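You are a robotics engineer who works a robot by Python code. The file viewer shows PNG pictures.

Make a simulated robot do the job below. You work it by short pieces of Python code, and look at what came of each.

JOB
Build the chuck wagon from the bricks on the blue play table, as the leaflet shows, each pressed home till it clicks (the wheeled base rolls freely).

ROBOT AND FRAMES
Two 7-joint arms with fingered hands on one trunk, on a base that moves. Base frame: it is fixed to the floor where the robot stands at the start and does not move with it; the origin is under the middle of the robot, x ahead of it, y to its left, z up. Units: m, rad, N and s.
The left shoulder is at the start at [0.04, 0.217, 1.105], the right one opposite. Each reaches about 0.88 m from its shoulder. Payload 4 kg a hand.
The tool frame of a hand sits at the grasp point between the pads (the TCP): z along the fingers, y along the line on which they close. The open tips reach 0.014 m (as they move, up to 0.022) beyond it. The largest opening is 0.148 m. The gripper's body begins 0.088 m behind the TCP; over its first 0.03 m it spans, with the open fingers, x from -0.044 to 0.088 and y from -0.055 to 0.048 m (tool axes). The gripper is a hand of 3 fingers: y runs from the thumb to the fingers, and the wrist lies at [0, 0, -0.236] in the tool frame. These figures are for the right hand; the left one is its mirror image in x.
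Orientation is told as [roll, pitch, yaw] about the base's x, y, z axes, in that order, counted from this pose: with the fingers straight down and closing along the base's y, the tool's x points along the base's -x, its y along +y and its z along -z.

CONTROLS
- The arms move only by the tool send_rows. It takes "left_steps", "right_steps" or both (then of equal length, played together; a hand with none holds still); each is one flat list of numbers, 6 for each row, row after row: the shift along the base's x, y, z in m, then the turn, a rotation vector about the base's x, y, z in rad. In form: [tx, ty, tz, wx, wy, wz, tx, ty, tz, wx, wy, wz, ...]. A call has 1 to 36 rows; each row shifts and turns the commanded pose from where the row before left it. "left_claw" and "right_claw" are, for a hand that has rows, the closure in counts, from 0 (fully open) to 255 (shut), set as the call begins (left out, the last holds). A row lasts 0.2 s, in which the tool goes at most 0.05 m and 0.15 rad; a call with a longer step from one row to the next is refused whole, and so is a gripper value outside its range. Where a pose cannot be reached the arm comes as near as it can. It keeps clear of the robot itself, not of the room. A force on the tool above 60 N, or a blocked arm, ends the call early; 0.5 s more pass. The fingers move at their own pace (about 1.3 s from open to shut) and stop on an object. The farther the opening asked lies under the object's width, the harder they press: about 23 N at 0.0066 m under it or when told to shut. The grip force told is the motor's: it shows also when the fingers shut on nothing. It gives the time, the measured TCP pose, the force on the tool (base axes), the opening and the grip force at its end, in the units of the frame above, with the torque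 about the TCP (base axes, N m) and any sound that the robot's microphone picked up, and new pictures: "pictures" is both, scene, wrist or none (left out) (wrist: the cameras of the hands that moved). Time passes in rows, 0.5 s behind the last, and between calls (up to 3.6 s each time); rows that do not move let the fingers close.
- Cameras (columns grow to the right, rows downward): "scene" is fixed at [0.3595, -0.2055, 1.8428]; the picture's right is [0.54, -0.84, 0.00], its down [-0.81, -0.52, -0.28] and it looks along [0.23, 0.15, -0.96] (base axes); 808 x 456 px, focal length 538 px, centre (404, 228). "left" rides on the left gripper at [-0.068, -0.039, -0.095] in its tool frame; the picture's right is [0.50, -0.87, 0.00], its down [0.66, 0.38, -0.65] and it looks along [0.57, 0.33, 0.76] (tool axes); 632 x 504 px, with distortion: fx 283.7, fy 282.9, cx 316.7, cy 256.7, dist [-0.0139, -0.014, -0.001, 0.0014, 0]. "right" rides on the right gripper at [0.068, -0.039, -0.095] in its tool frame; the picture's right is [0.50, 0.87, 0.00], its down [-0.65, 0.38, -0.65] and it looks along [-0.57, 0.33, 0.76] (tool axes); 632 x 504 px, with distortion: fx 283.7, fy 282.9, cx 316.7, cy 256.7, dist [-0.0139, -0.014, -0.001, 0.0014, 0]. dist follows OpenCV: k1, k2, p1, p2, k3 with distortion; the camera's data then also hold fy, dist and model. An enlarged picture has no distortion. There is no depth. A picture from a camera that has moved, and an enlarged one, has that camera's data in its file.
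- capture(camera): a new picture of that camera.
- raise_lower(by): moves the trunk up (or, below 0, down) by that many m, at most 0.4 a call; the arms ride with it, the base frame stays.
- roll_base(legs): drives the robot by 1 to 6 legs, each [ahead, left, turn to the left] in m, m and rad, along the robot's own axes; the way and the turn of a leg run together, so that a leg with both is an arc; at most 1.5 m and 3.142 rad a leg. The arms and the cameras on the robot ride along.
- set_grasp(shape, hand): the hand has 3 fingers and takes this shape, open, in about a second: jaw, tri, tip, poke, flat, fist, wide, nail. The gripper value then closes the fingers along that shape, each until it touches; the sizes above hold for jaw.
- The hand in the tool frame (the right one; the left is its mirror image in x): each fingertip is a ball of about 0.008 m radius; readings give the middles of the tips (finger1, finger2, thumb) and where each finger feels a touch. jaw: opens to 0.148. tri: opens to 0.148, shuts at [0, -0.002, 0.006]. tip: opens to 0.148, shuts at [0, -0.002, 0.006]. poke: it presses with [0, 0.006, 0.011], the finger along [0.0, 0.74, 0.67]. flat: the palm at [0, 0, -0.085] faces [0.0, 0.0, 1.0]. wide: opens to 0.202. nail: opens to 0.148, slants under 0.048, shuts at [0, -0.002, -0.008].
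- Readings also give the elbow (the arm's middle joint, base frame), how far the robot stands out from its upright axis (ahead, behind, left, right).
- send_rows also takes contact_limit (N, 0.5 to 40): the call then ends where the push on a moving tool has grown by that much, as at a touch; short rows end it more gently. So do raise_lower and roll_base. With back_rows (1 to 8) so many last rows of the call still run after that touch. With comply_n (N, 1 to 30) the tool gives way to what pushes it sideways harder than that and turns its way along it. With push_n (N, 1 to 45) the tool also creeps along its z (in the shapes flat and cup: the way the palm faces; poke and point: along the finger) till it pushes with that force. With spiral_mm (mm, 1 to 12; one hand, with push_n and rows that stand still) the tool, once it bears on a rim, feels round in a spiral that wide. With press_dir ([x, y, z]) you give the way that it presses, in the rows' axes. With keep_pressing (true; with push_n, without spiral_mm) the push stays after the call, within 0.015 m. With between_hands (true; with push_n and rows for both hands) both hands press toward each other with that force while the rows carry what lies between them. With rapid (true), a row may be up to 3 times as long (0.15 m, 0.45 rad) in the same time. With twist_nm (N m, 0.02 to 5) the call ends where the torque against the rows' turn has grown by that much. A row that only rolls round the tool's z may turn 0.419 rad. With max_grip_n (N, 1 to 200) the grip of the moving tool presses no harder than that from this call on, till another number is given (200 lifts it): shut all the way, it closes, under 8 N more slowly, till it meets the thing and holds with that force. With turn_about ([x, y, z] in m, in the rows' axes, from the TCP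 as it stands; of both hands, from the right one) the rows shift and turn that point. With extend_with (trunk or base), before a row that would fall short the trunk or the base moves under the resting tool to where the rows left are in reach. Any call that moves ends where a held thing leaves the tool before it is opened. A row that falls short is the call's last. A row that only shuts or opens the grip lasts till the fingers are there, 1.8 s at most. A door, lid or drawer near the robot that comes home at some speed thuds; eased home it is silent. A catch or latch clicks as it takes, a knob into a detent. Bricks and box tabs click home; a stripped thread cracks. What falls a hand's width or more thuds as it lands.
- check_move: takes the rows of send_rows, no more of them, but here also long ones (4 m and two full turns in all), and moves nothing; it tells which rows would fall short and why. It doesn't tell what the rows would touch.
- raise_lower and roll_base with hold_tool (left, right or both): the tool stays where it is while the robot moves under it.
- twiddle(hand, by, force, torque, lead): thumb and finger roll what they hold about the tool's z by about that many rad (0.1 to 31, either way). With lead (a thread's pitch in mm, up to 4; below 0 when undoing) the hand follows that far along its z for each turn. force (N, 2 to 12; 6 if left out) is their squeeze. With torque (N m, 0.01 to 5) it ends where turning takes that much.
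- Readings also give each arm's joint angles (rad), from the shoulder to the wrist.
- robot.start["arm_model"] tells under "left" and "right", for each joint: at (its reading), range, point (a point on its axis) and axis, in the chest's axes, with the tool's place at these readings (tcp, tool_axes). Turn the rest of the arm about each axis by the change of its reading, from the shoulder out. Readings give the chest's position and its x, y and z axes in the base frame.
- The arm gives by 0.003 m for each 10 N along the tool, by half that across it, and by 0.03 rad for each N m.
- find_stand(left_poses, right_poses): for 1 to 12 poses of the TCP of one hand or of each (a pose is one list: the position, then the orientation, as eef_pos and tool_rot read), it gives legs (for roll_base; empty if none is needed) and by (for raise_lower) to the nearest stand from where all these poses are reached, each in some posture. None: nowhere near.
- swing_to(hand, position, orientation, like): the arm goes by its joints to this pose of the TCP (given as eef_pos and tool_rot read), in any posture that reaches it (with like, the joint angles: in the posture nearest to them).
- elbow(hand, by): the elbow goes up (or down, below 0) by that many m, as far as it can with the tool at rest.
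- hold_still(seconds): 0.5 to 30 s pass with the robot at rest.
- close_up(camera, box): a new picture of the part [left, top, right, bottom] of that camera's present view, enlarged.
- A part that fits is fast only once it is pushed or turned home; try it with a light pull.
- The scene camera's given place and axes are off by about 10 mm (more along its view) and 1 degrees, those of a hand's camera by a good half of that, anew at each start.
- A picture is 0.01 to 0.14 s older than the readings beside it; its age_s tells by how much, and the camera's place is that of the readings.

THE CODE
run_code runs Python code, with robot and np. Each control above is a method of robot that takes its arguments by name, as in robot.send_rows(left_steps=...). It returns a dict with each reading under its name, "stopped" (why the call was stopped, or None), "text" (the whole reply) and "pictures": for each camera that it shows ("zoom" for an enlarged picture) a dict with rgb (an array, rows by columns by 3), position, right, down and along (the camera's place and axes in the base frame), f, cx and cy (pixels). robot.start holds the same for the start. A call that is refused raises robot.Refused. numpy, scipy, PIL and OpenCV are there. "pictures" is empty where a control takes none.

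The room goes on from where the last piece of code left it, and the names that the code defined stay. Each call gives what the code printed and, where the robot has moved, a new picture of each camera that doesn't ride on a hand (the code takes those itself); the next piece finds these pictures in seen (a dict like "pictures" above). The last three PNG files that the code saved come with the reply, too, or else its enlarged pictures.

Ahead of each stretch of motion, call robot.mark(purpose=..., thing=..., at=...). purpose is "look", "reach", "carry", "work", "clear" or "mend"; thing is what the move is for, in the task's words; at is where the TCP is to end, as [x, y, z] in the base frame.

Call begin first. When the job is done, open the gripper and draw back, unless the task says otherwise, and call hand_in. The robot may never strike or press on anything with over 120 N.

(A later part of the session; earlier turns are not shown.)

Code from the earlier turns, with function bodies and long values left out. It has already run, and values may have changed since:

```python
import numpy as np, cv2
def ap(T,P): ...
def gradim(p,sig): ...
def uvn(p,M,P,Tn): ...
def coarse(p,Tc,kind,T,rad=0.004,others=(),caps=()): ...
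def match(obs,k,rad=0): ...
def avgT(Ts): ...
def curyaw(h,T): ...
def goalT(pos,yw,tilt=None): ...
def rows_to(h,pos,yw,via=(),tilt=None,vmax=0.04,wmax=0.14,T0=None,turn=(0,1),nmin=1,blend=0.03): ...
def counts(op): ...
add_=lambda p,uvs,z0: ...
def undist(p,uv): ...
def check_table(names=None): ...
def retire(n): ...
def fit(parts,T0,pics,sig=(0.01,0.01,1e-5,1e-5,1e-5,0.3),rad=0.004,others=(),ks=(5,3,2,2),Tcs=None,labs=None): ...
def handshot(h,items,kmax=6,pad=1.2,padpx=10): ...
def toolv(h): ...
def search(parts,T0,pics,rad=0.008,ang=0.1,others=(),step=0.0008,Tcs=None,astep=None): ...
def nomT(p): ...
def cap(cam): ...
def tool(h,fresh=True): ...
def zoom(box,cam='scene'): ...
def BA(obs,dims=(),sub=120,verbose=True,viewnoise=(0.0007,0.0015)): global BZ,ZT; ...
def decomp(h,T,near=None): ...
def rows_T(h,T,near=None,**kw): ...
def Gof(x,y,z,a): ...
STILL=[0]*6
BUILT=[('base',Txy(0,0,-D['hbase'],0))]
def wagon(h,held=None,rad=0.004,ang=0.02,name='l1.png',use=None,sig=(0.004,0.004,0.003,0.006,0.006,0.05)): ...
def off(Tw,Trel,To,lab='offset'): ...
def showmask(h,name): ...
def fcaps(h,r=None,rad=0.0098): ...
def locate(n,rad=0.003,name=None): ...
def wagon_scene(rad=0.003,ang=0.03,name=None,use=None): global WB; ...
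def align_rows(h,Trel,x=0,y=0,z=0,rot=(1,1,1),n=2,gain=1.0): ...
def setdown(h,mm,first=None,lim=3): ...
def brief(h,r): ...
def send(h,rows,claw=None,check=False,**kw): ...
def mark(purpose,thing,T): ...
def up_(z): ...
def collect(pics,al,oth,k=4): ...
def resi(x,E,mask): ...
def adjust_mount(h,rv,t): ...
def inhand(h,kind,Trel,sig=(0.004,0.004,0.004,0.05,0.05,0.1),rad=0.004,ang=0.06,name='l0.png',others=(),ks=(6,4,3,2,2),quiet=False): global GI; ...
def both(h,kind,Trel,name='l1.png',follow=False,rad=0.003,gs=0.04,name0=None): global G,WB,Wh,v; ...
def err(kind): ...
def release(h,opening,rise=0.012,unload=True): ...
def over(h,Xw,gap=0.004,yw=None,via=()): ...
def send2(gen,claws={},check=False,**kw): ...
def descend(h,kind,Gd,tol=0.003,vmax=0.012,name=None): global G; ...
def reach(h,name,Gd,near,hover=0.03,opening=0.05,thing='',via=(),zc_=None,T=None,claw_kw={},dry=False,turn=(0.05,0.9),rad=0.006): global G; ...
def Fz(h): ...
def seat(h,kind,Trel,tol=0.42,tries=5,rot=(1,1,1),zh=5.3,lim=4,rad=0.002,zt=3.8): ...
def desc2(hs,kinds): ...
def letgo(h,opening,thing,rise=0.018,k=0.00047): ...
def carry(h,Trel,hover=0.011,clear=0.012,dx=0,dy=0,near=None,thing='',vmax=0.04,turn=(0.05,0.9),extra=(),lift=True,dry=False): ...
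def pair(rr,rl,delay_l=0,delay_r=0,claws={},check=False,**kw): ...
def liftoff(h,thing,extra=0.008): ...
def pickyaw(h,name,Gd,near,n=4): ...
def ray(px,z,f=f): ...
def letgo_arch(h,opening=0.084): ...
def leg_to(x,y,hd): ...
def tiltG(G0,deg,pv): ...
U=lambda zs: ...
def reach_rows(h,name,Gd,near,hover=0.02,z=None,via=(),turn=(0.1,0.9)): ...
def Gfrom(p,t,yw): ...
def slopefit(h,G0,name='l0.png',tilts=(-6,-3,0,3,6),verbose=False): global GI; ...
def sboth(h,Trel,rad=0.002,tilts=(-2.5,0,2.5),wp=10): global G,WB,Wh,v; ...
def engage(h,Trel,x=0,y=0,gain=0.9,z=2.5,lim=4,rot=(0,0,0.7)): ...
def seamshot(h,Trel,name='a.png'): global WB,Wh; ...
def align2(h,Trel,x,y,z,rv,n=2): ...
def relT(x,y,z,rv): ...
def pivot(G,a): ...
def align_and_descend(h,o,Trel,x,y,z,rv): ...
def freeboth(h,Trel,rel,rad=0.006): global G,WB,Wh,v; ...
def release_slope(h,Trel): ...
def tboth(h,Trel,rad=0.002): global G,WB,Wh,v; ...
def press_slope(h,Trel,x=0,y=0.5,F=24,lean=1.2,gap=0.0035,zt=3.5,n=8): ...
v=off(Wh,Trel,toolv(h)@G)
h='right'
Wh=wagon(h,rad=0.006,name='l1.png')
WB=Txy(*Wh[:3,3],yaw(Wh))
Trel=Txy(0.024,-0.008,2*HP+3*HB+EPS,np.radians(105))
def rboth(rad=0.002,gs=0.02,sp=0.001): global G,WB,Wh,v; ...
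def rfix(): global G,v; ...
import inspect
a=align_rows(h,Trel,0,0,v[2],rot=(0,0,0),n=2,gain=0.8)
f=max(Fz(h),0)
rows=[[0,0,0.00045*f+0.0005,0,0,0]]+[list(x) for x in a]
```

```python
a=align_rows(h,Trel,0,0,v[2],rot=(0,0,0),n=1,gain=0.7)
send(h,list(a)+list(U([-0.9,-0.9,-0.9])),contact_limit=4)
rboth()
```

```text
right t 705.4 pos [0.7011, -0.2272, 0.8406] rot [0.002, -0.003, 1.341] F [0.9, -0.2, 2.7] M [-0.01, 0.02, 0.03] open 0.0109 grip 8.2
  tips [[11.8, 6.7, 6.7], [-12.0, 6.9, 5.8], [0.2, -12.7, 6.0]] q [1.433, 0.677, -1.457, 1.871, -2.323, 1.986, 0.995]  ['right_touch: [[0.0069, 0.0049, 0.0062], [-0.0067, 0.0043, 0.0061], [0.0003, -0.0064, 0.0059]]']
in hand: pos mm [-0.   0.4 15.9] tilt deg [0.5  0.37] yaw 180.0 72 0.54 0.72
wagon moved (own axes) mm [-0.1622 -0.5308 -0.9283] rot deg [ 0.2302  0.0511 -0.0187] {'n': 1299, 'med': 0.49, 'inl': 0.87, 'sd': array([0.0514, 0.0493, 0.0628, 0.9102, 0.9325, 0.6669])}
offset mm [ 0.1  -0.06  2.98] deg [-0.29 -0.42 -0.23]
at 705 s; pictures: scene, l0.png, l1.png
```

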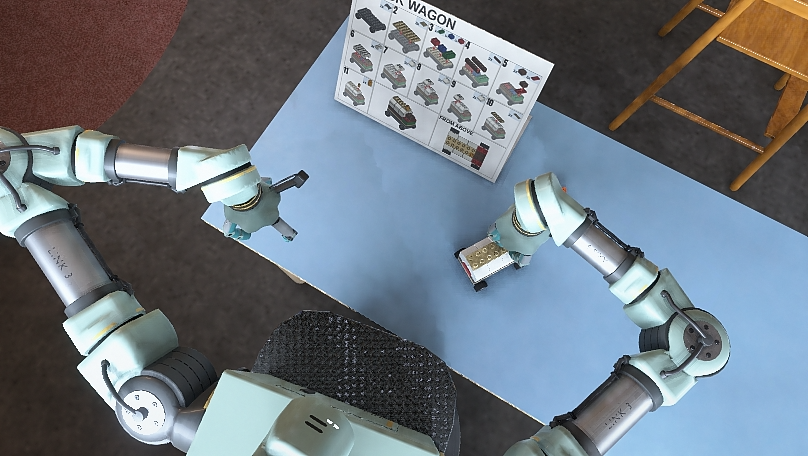

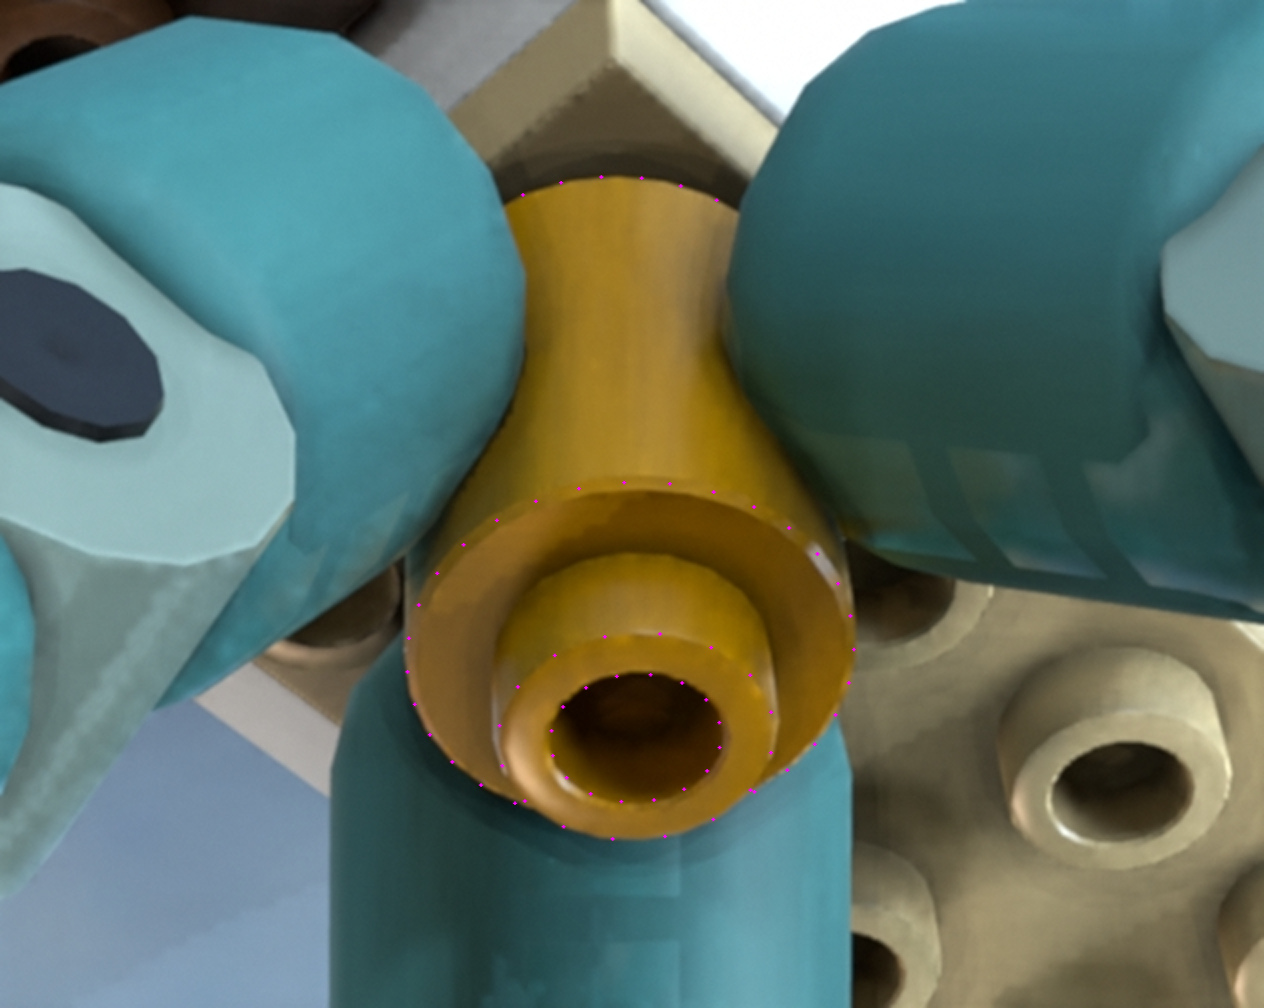

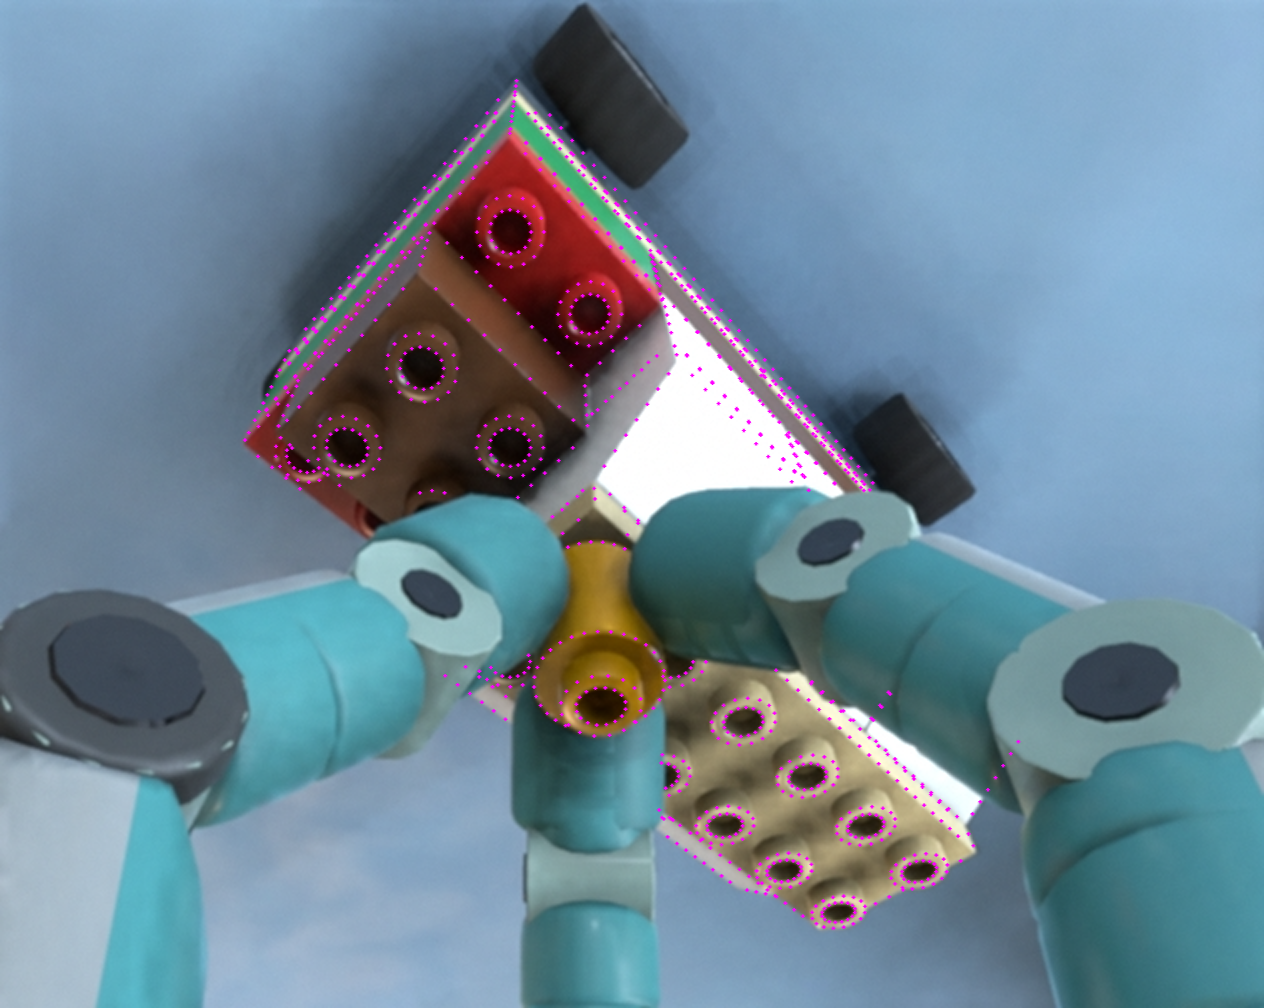

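```python
mark('work','orange round 1x1 brick',toolv(h)[:3,3]-up_(0.003))
r=send(h,[STILL]*6,claw=counts(0.003),max_grip_n=16,push_n=11)
print(r['text'][:600])
rboth()
```

```text
right t 706.8 pos [0.7023, -0.2253, 0.8373] rot [0.0, -0.005, 1.338] F [-1.3, -0.2, 9.8] M [0.01, 0.04, 0.0] open 0.0122 grip 16.1
  tips [[11.7, 5.3, 5.0], [-11.0, 6.1, 5.3], [-0.9, -12.0, 4.3]] q [1.424, 0.675, -1.457, 1.866, -2.327, 1.977, 0.997]  ['right_touch: [[0.0071, 0.0043, 0.0047], [-0.0084, 0.005, 0.0062], [-0.0003, -0.0072, 0.0052]]', 'heard: click']
t: 706.8
left_eef_pos: [0.4698, 0.1694, 0.9006]
left_tool_rot: [0.0, 0.002, 0.0]
left_wrist_force: [-0.3, -0.6, 0.1]
left_mean force: [0.15, -0.15, -0.12]
left_ft_torque: [0.01, 0.0, 0.02]
left_opening: 0.0702
left_gripper_force: 0.1
left_shape: jaw
left_fingertips: [[-0.0369, 0.0207, 0.0058], [0.0369, 0.0208, 0.0065], [0.0002, -0.0429, 0.0059]]
left_joint angles: [2.037, 1.03, -2.021, 2.379, -1.936, 1.644, -1.016]
left_elbow: [0.3034, 0.3908, 1.1863]
right_eef_pos: [0.7023, -0.2253, 0.8373]
right_tool_rot: [0.0, -0.005, 1.338]
right_wrist_force: [-1.3, -0.2, 9.8]
right_mean force: [-0.37, -0.
in hand: pos mm [ 0.1  0.6 15.1] tilt deg [0.04 0.36] yaw 180.0 70 0.52 0.77
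wagon moved (own axes) mm [0.5936 1.8567 0.7924] rot deg [ 0.1724 -0.     -0.0119] {'n': 1302, 'med': 0.47, 'inl': 0.87, 'sd': array([0.0486, 0.0482, 0.0572, 0.8746, 0.8834, 0.6546])}
offset mm [ 0.36 -0.04 -0.48] deg [-0.33 -0.08 -0.26]
at 707 s; pictures: scene, l0.png, l1.png
```

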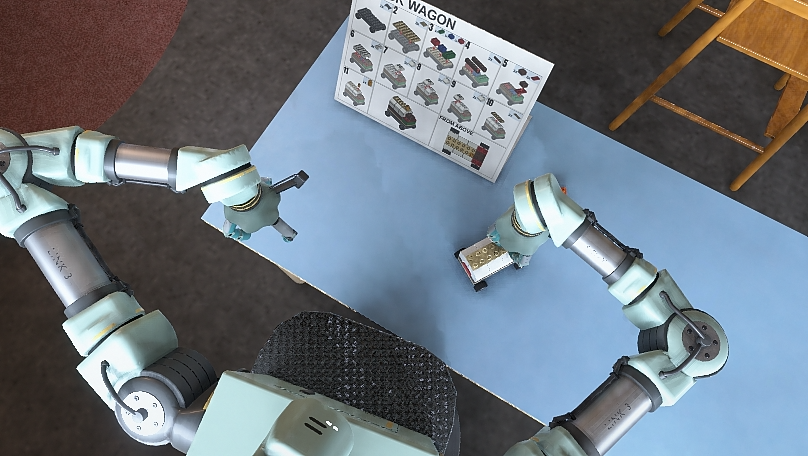

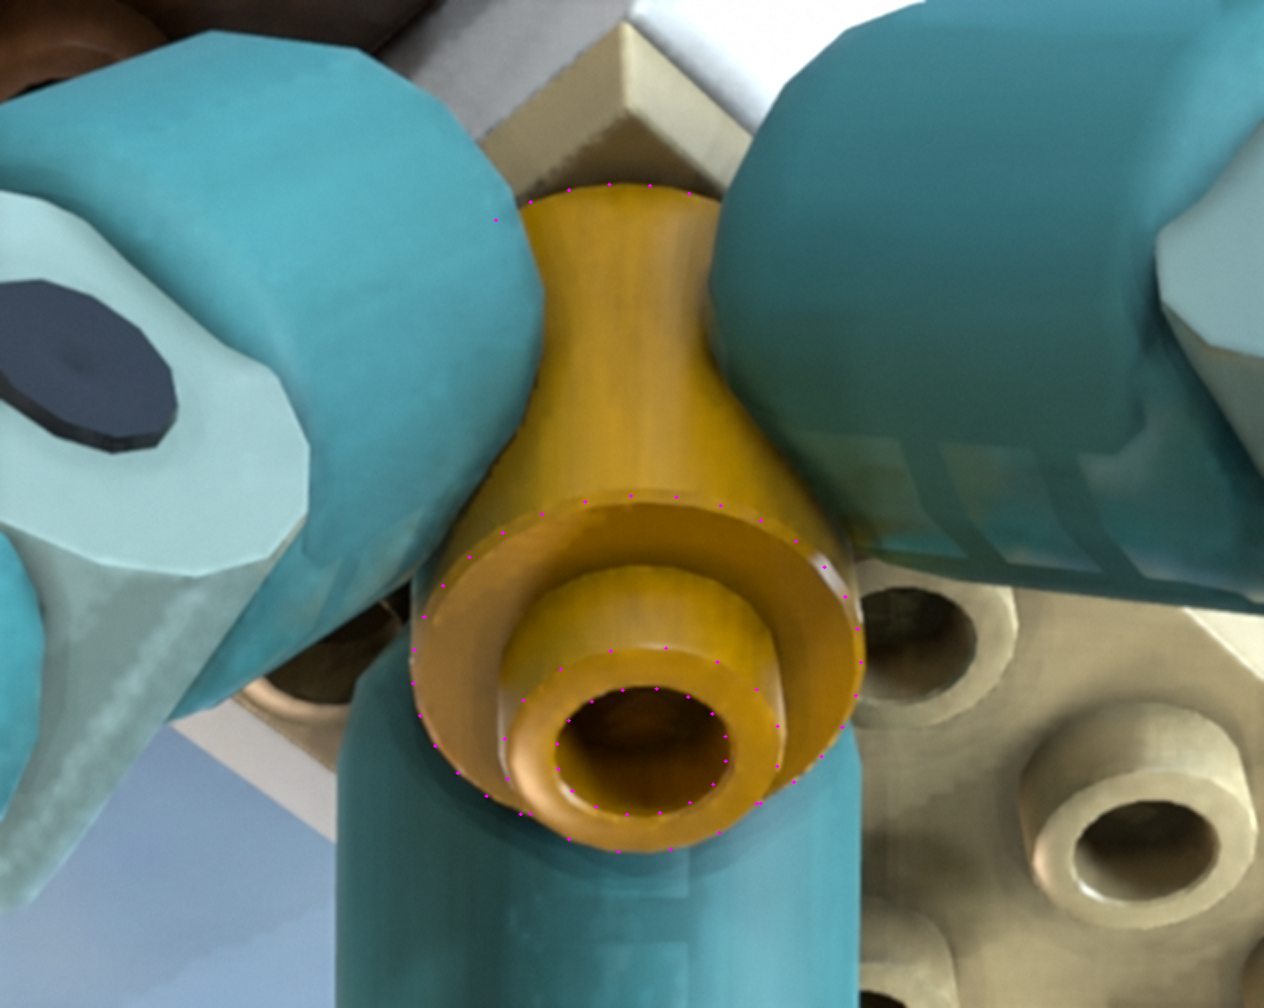

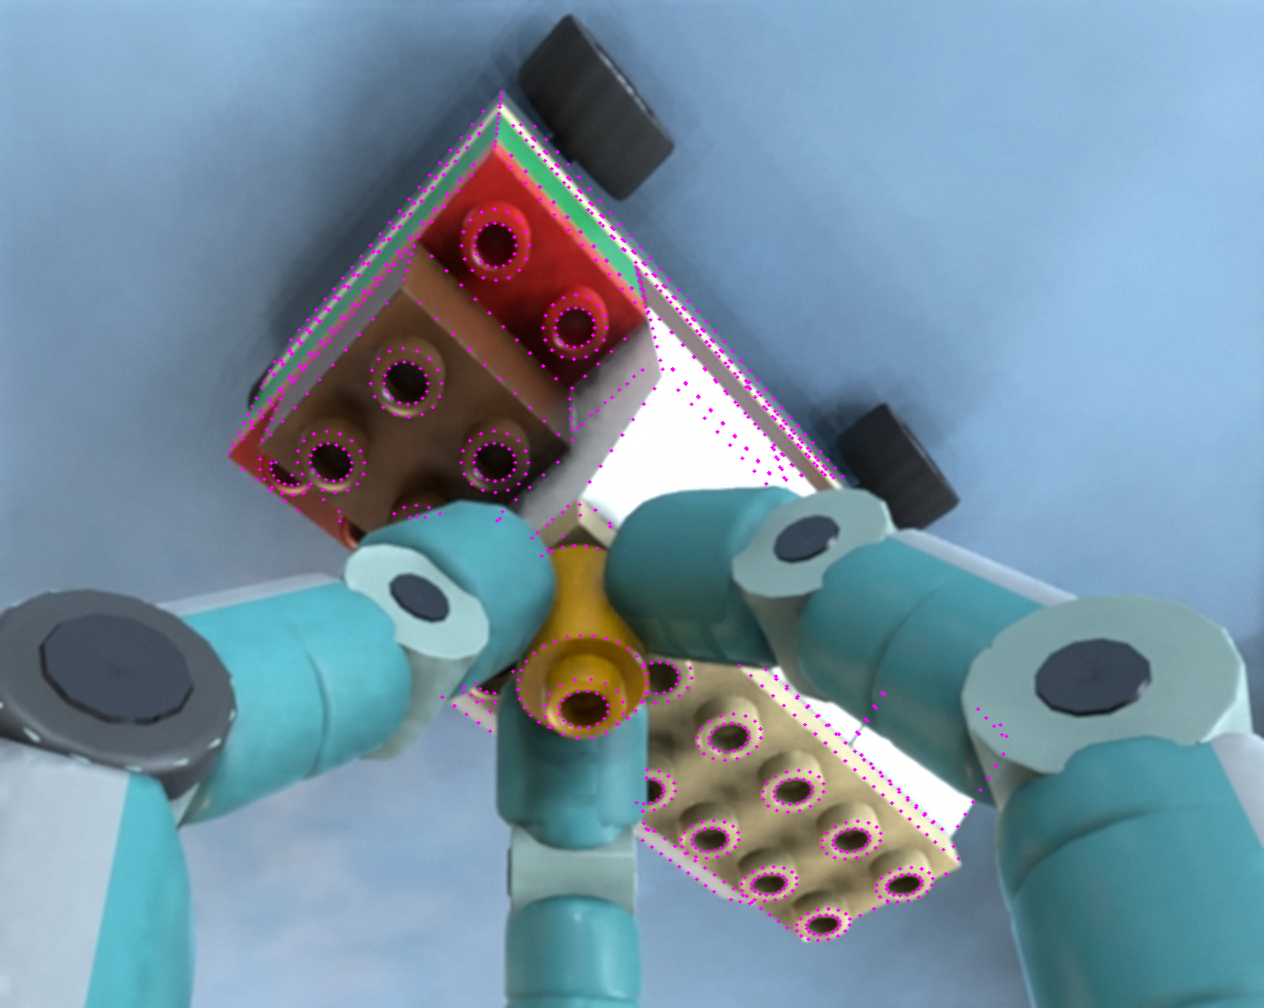

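```python
BUILT.append(('round',Trel))
r=letgo(h,0.019,'orange round 1x1 brick',rise=0.022)
print(r['stopped'])
Wh=wagon(h,None,rad=0.004,name='l1.png')
```

```text
right t 707.4 pos [0.7025, -0.2254, 0.8375] rot [0.002, -0.003, 1.338] F [-0.8, -0.7, 4.7] M [-0.04, 0.03, -0.02] open 0.0122 grip 15.5
  tips [[11.7, 5.3, 5.0], [-11.0, 6.1, 5.3], [-0.9, -12.0, 4.3]] q [1.426, 0.675, -1.459, 1.866, -2.327, 1.979, 0.997]  ['right_touch: [[0.0066, 0.0047, 0.0043], [-0.0066, 0.0045, 0.0059], [0.0, -0.0066, 0.0048]]']
right t 708.6 pos [0.7001, -0.227, 0.8586] rot [0.002, 0.0, 1.34] F [0.3, 0.3, -0.6] M [0.0, -0.01, 0.03] open 0.0183 grip 0.1
  tips [[14.2, 7.8, 6.2], [-13.9, 7.7, 6.0], [-0.1, -16.6, 4.9]] q [1.468, 0.679, -1.452, 1.874, -2.302, 2.014, 0.986]  []
None
wagon moved (own axes) mm [ 0.5863 -1.6701  0.5492] rot deg [0.2214 0.0665 0.0693] {'n': 1503, 'med': 0.48, 'inl': 0.85, 'sd': array([0.0468, 0.0439, 0.0677, 0.7555, 0.7942, 0.5855])}
at 709 s; pictures: scene, l1.png
```

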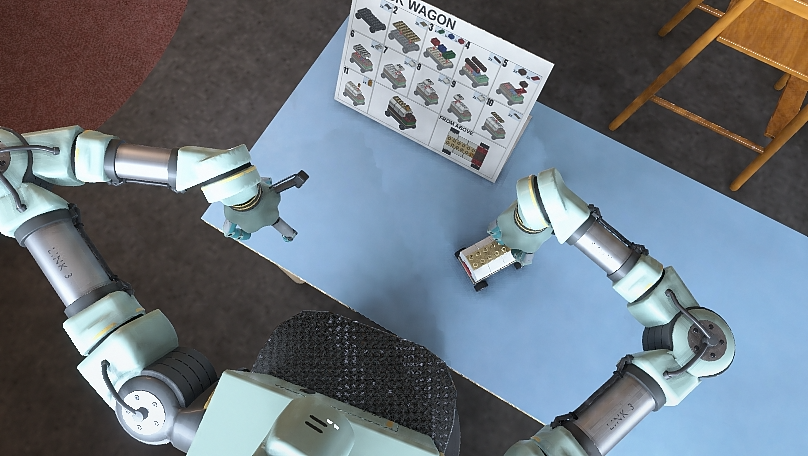

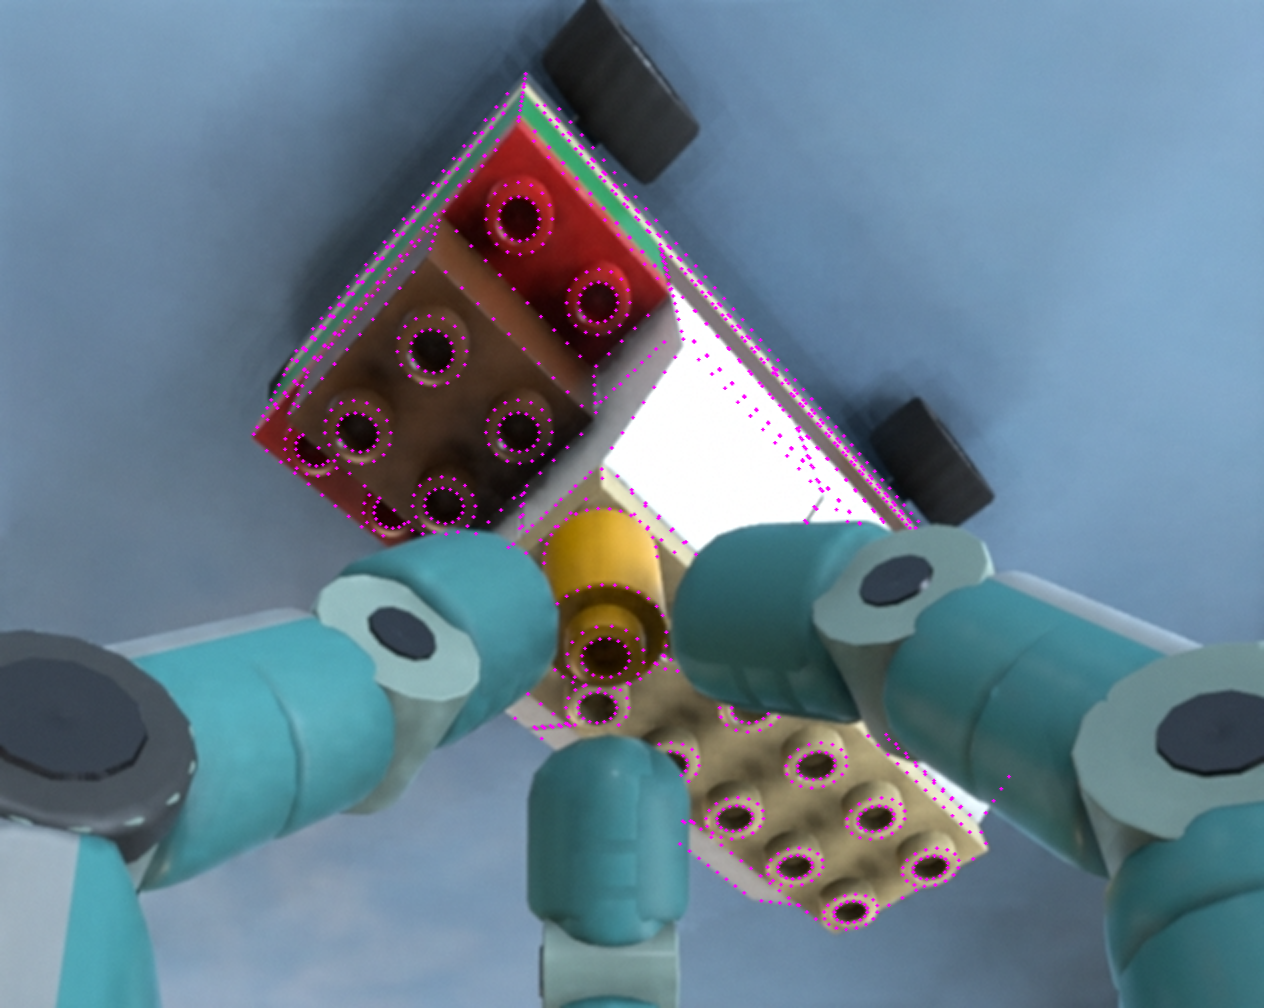

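```python
T0=toolv(h);p0=T0[:3,3]
goal=np.array([0.69,-0.42,0.92])
rows=rows_to(h,goal,curyaw(h,T0),via=[p0+np.array([0,-0.004,0.03])])
print(np.round(np.array(rows)*1000,1))
ok=send(h,rows,check=True);print(ok)
if ok:
    mark('clear','chuck wagon',goal)
    r=send(h,rows,claw=counts(0.09))
    print(r['stopped'])
```

```text
[[ -0.1  -4.6  21.7  -0.1  -0.1  -0. ]
 [ -1.5 -27.3  12.9  -0.2  -0.2  -0. ]
 [ -2.  -35.5   6.   -0.2  -0.2  -0. ]
 [ -2.1 -37.2   6.2  -0.2  -0.2  -0. ]
 [ -2.  -35.5   5.9  -0.2  -0.2  -0. ]
 [ -1.7 -30.5   5.1  -0.2  -0.2  -0. ]
 [ -1.2 -22.1   3.7  -0.1  -0.1  -0. ]]
True
right t 710.6 pos [0.6894, -0.4207, 0.9192] rot [0.001, -0.005, 1.34] F [-0.3, -0.5, 0.2] M [0.0, -0.03, 0.0] open 0.0884 grip 0.0
  tips [[45.0, 25.3, 5.7], [-45.6, 26.1, 6.1], [-0.1, -52.7, 5.7]] q [1.637, 1.173, -1.48, 1.983, -2.197, 2.091, 0.569]  []
None
at 711 s; pictures: scene
```

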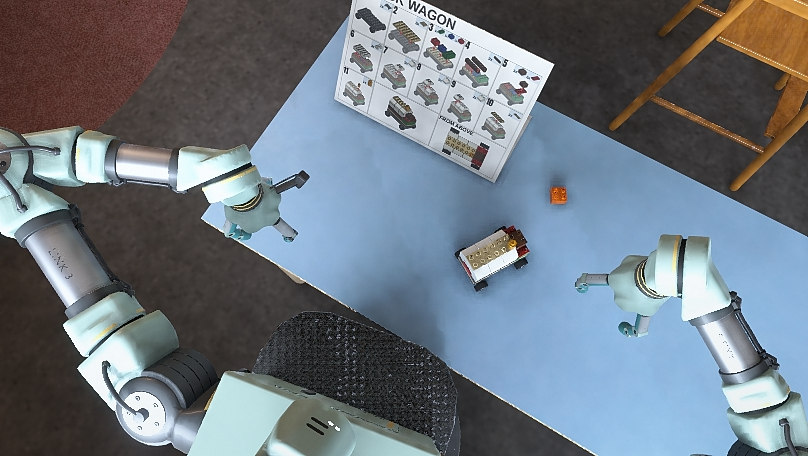

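```python
from PIL import Image
def cu(cam,box):
    r=robot.close_up(camera=cam,box=[int(b) for b in box]);p=r['pictures'];k='zoom' if 'zoom' in p else list(p)[0]
    return Image.fromarray(np.asarray(p[k]['rgb']).astype('uint8'))
a=cu('scene',[425,215,560,295]);b=cu('scene',[335,65,515,178])
W_=max(a.width,b.width);im=Image.new('RGB',(W_,a.height+b.height));im.paste(a,(0,0));im.paste(b,(0,a.height));im.save('f0.png')
pr=robot.capture(camera='right')['pictures']['right'];pl=robot.capture(camera='left')['pictures']['left']
def pj(p,X):
    d=np.array(X)-np.array(p['position']);z=d@np.array(p['along']);return p['cx']+p['f']*(d@np.array(p['right']))/z,p['cy']+p['f']*(d@np.array(p['down']))/z,z
c=ap(WB,[0,0,0.035]);print(pj(pr,c),pj(pl,c))
u,w,z=pj(pr,c);s=0.095*pr['f']/z
cu('right',[max(0,u-s),max(0,w-0.8*s),min(632,u+s),min(504,w+0.8*s)]).save('f1.png')
u,w,z=pj(pl,c);s=0.11*pl['f']/z
try: cu('left',[max(0,u-s),max(0,w-0.8*s),min(632,u+s),min(504,w+0.8*s)]).save('f2.png')
except Exception as e: print(e)
```

```text
(np.float64(274.12865571054124), np.float64(308.7968265752079), np.float64(0.3579185785990881)) (np.float64(-1281.3520418770677), np.float64(2878.924174506501), np.float64(-0.03889175485785963))
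3520 is not a number from 0 to 504
at 711 s; pictures: f0.png, f1.png
```

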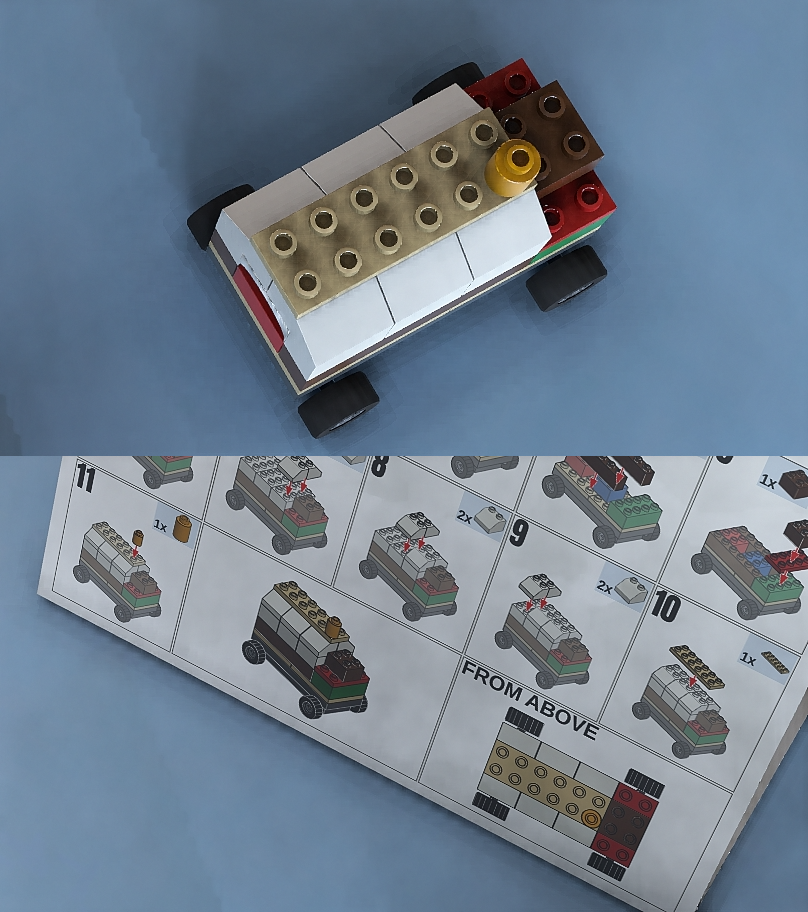

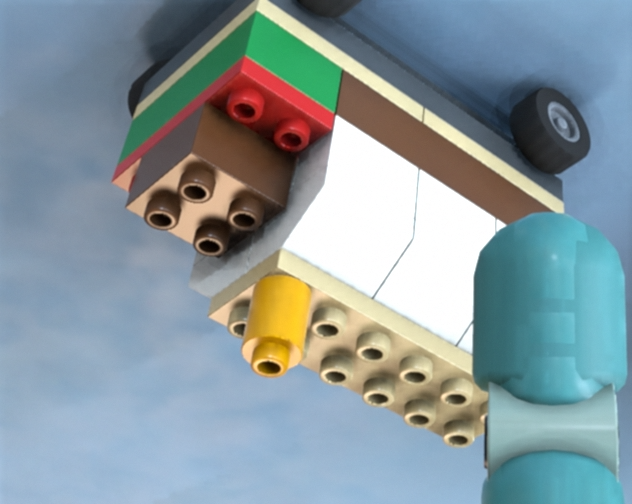

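```python
s0=np.asarray(robot.start['pictures']['scene']['rgb']).astype('uint8') if 'scene' in robot.start.get('pictures',{}) else None
s1=np.asarray(robot.capture(camera='scene')['pictures']['scene']['rgb']).astype('uint8')
if s0 is not None: Image.fromarray(np.vstack([s0,s1])).save('f0.png')
cu('scene',[448,240,508,292]).save('f1.png')
cu('scene',[330,0,570,135]).save('f2.png')
print([k for k,_ in BUILT])
```

```text
['base', 'p44', 'p44', 'b24', 'b22', 'b22', 'b16', 'b16', 'p24', 'b22', 'arch', 'arch', 'arch', 'slope', 'slope', 'slope', 'slope', 'slope', 'slope', 'p26', 'round']
at 711 s; pictures: f0.png, f1.png, f2.png
```

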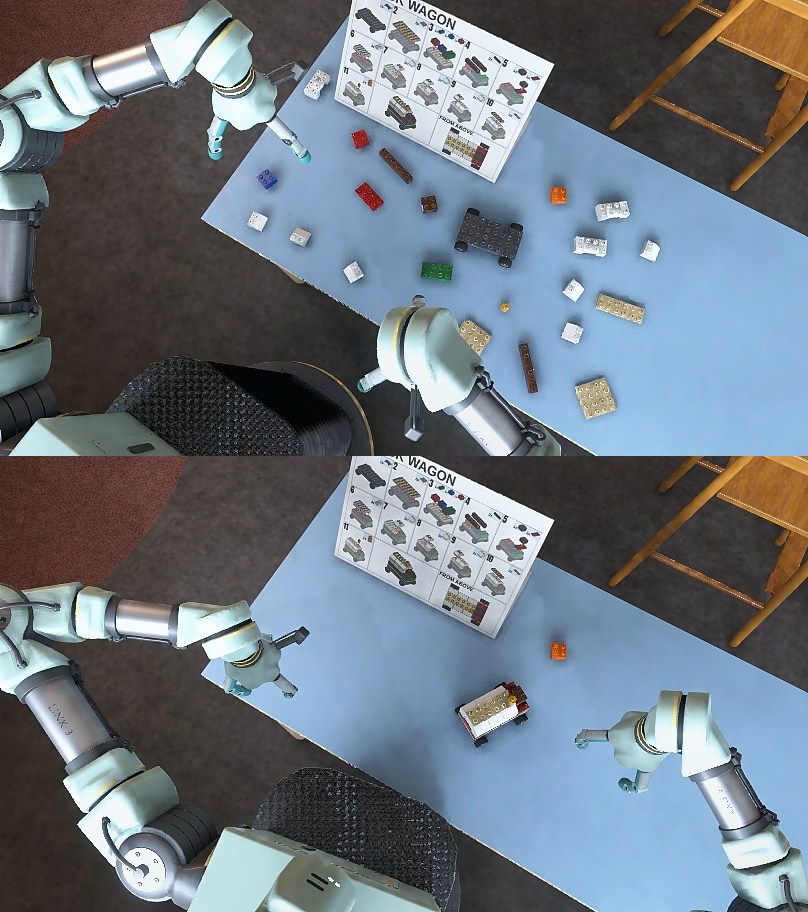

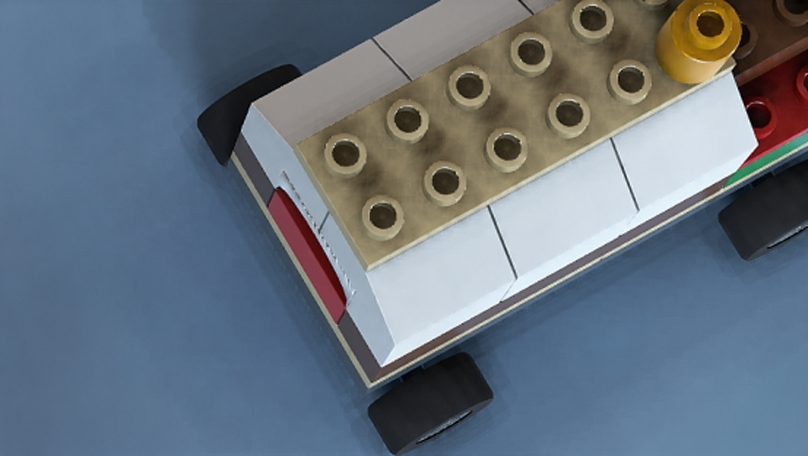

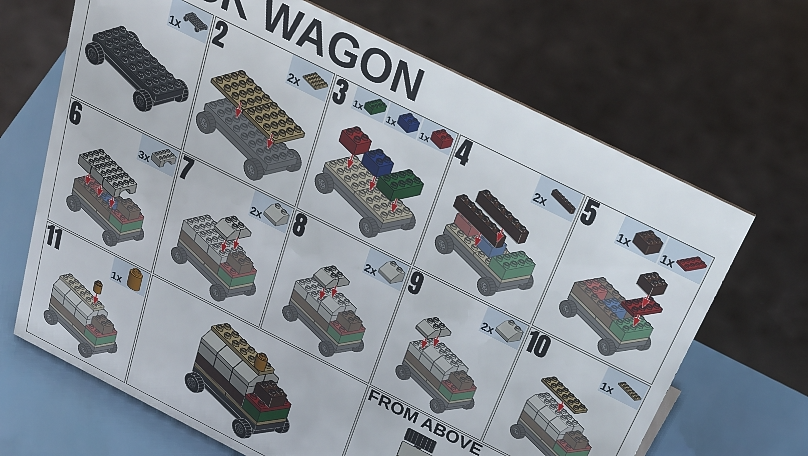

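Request:
hand_in()

```text
Handed in.
```

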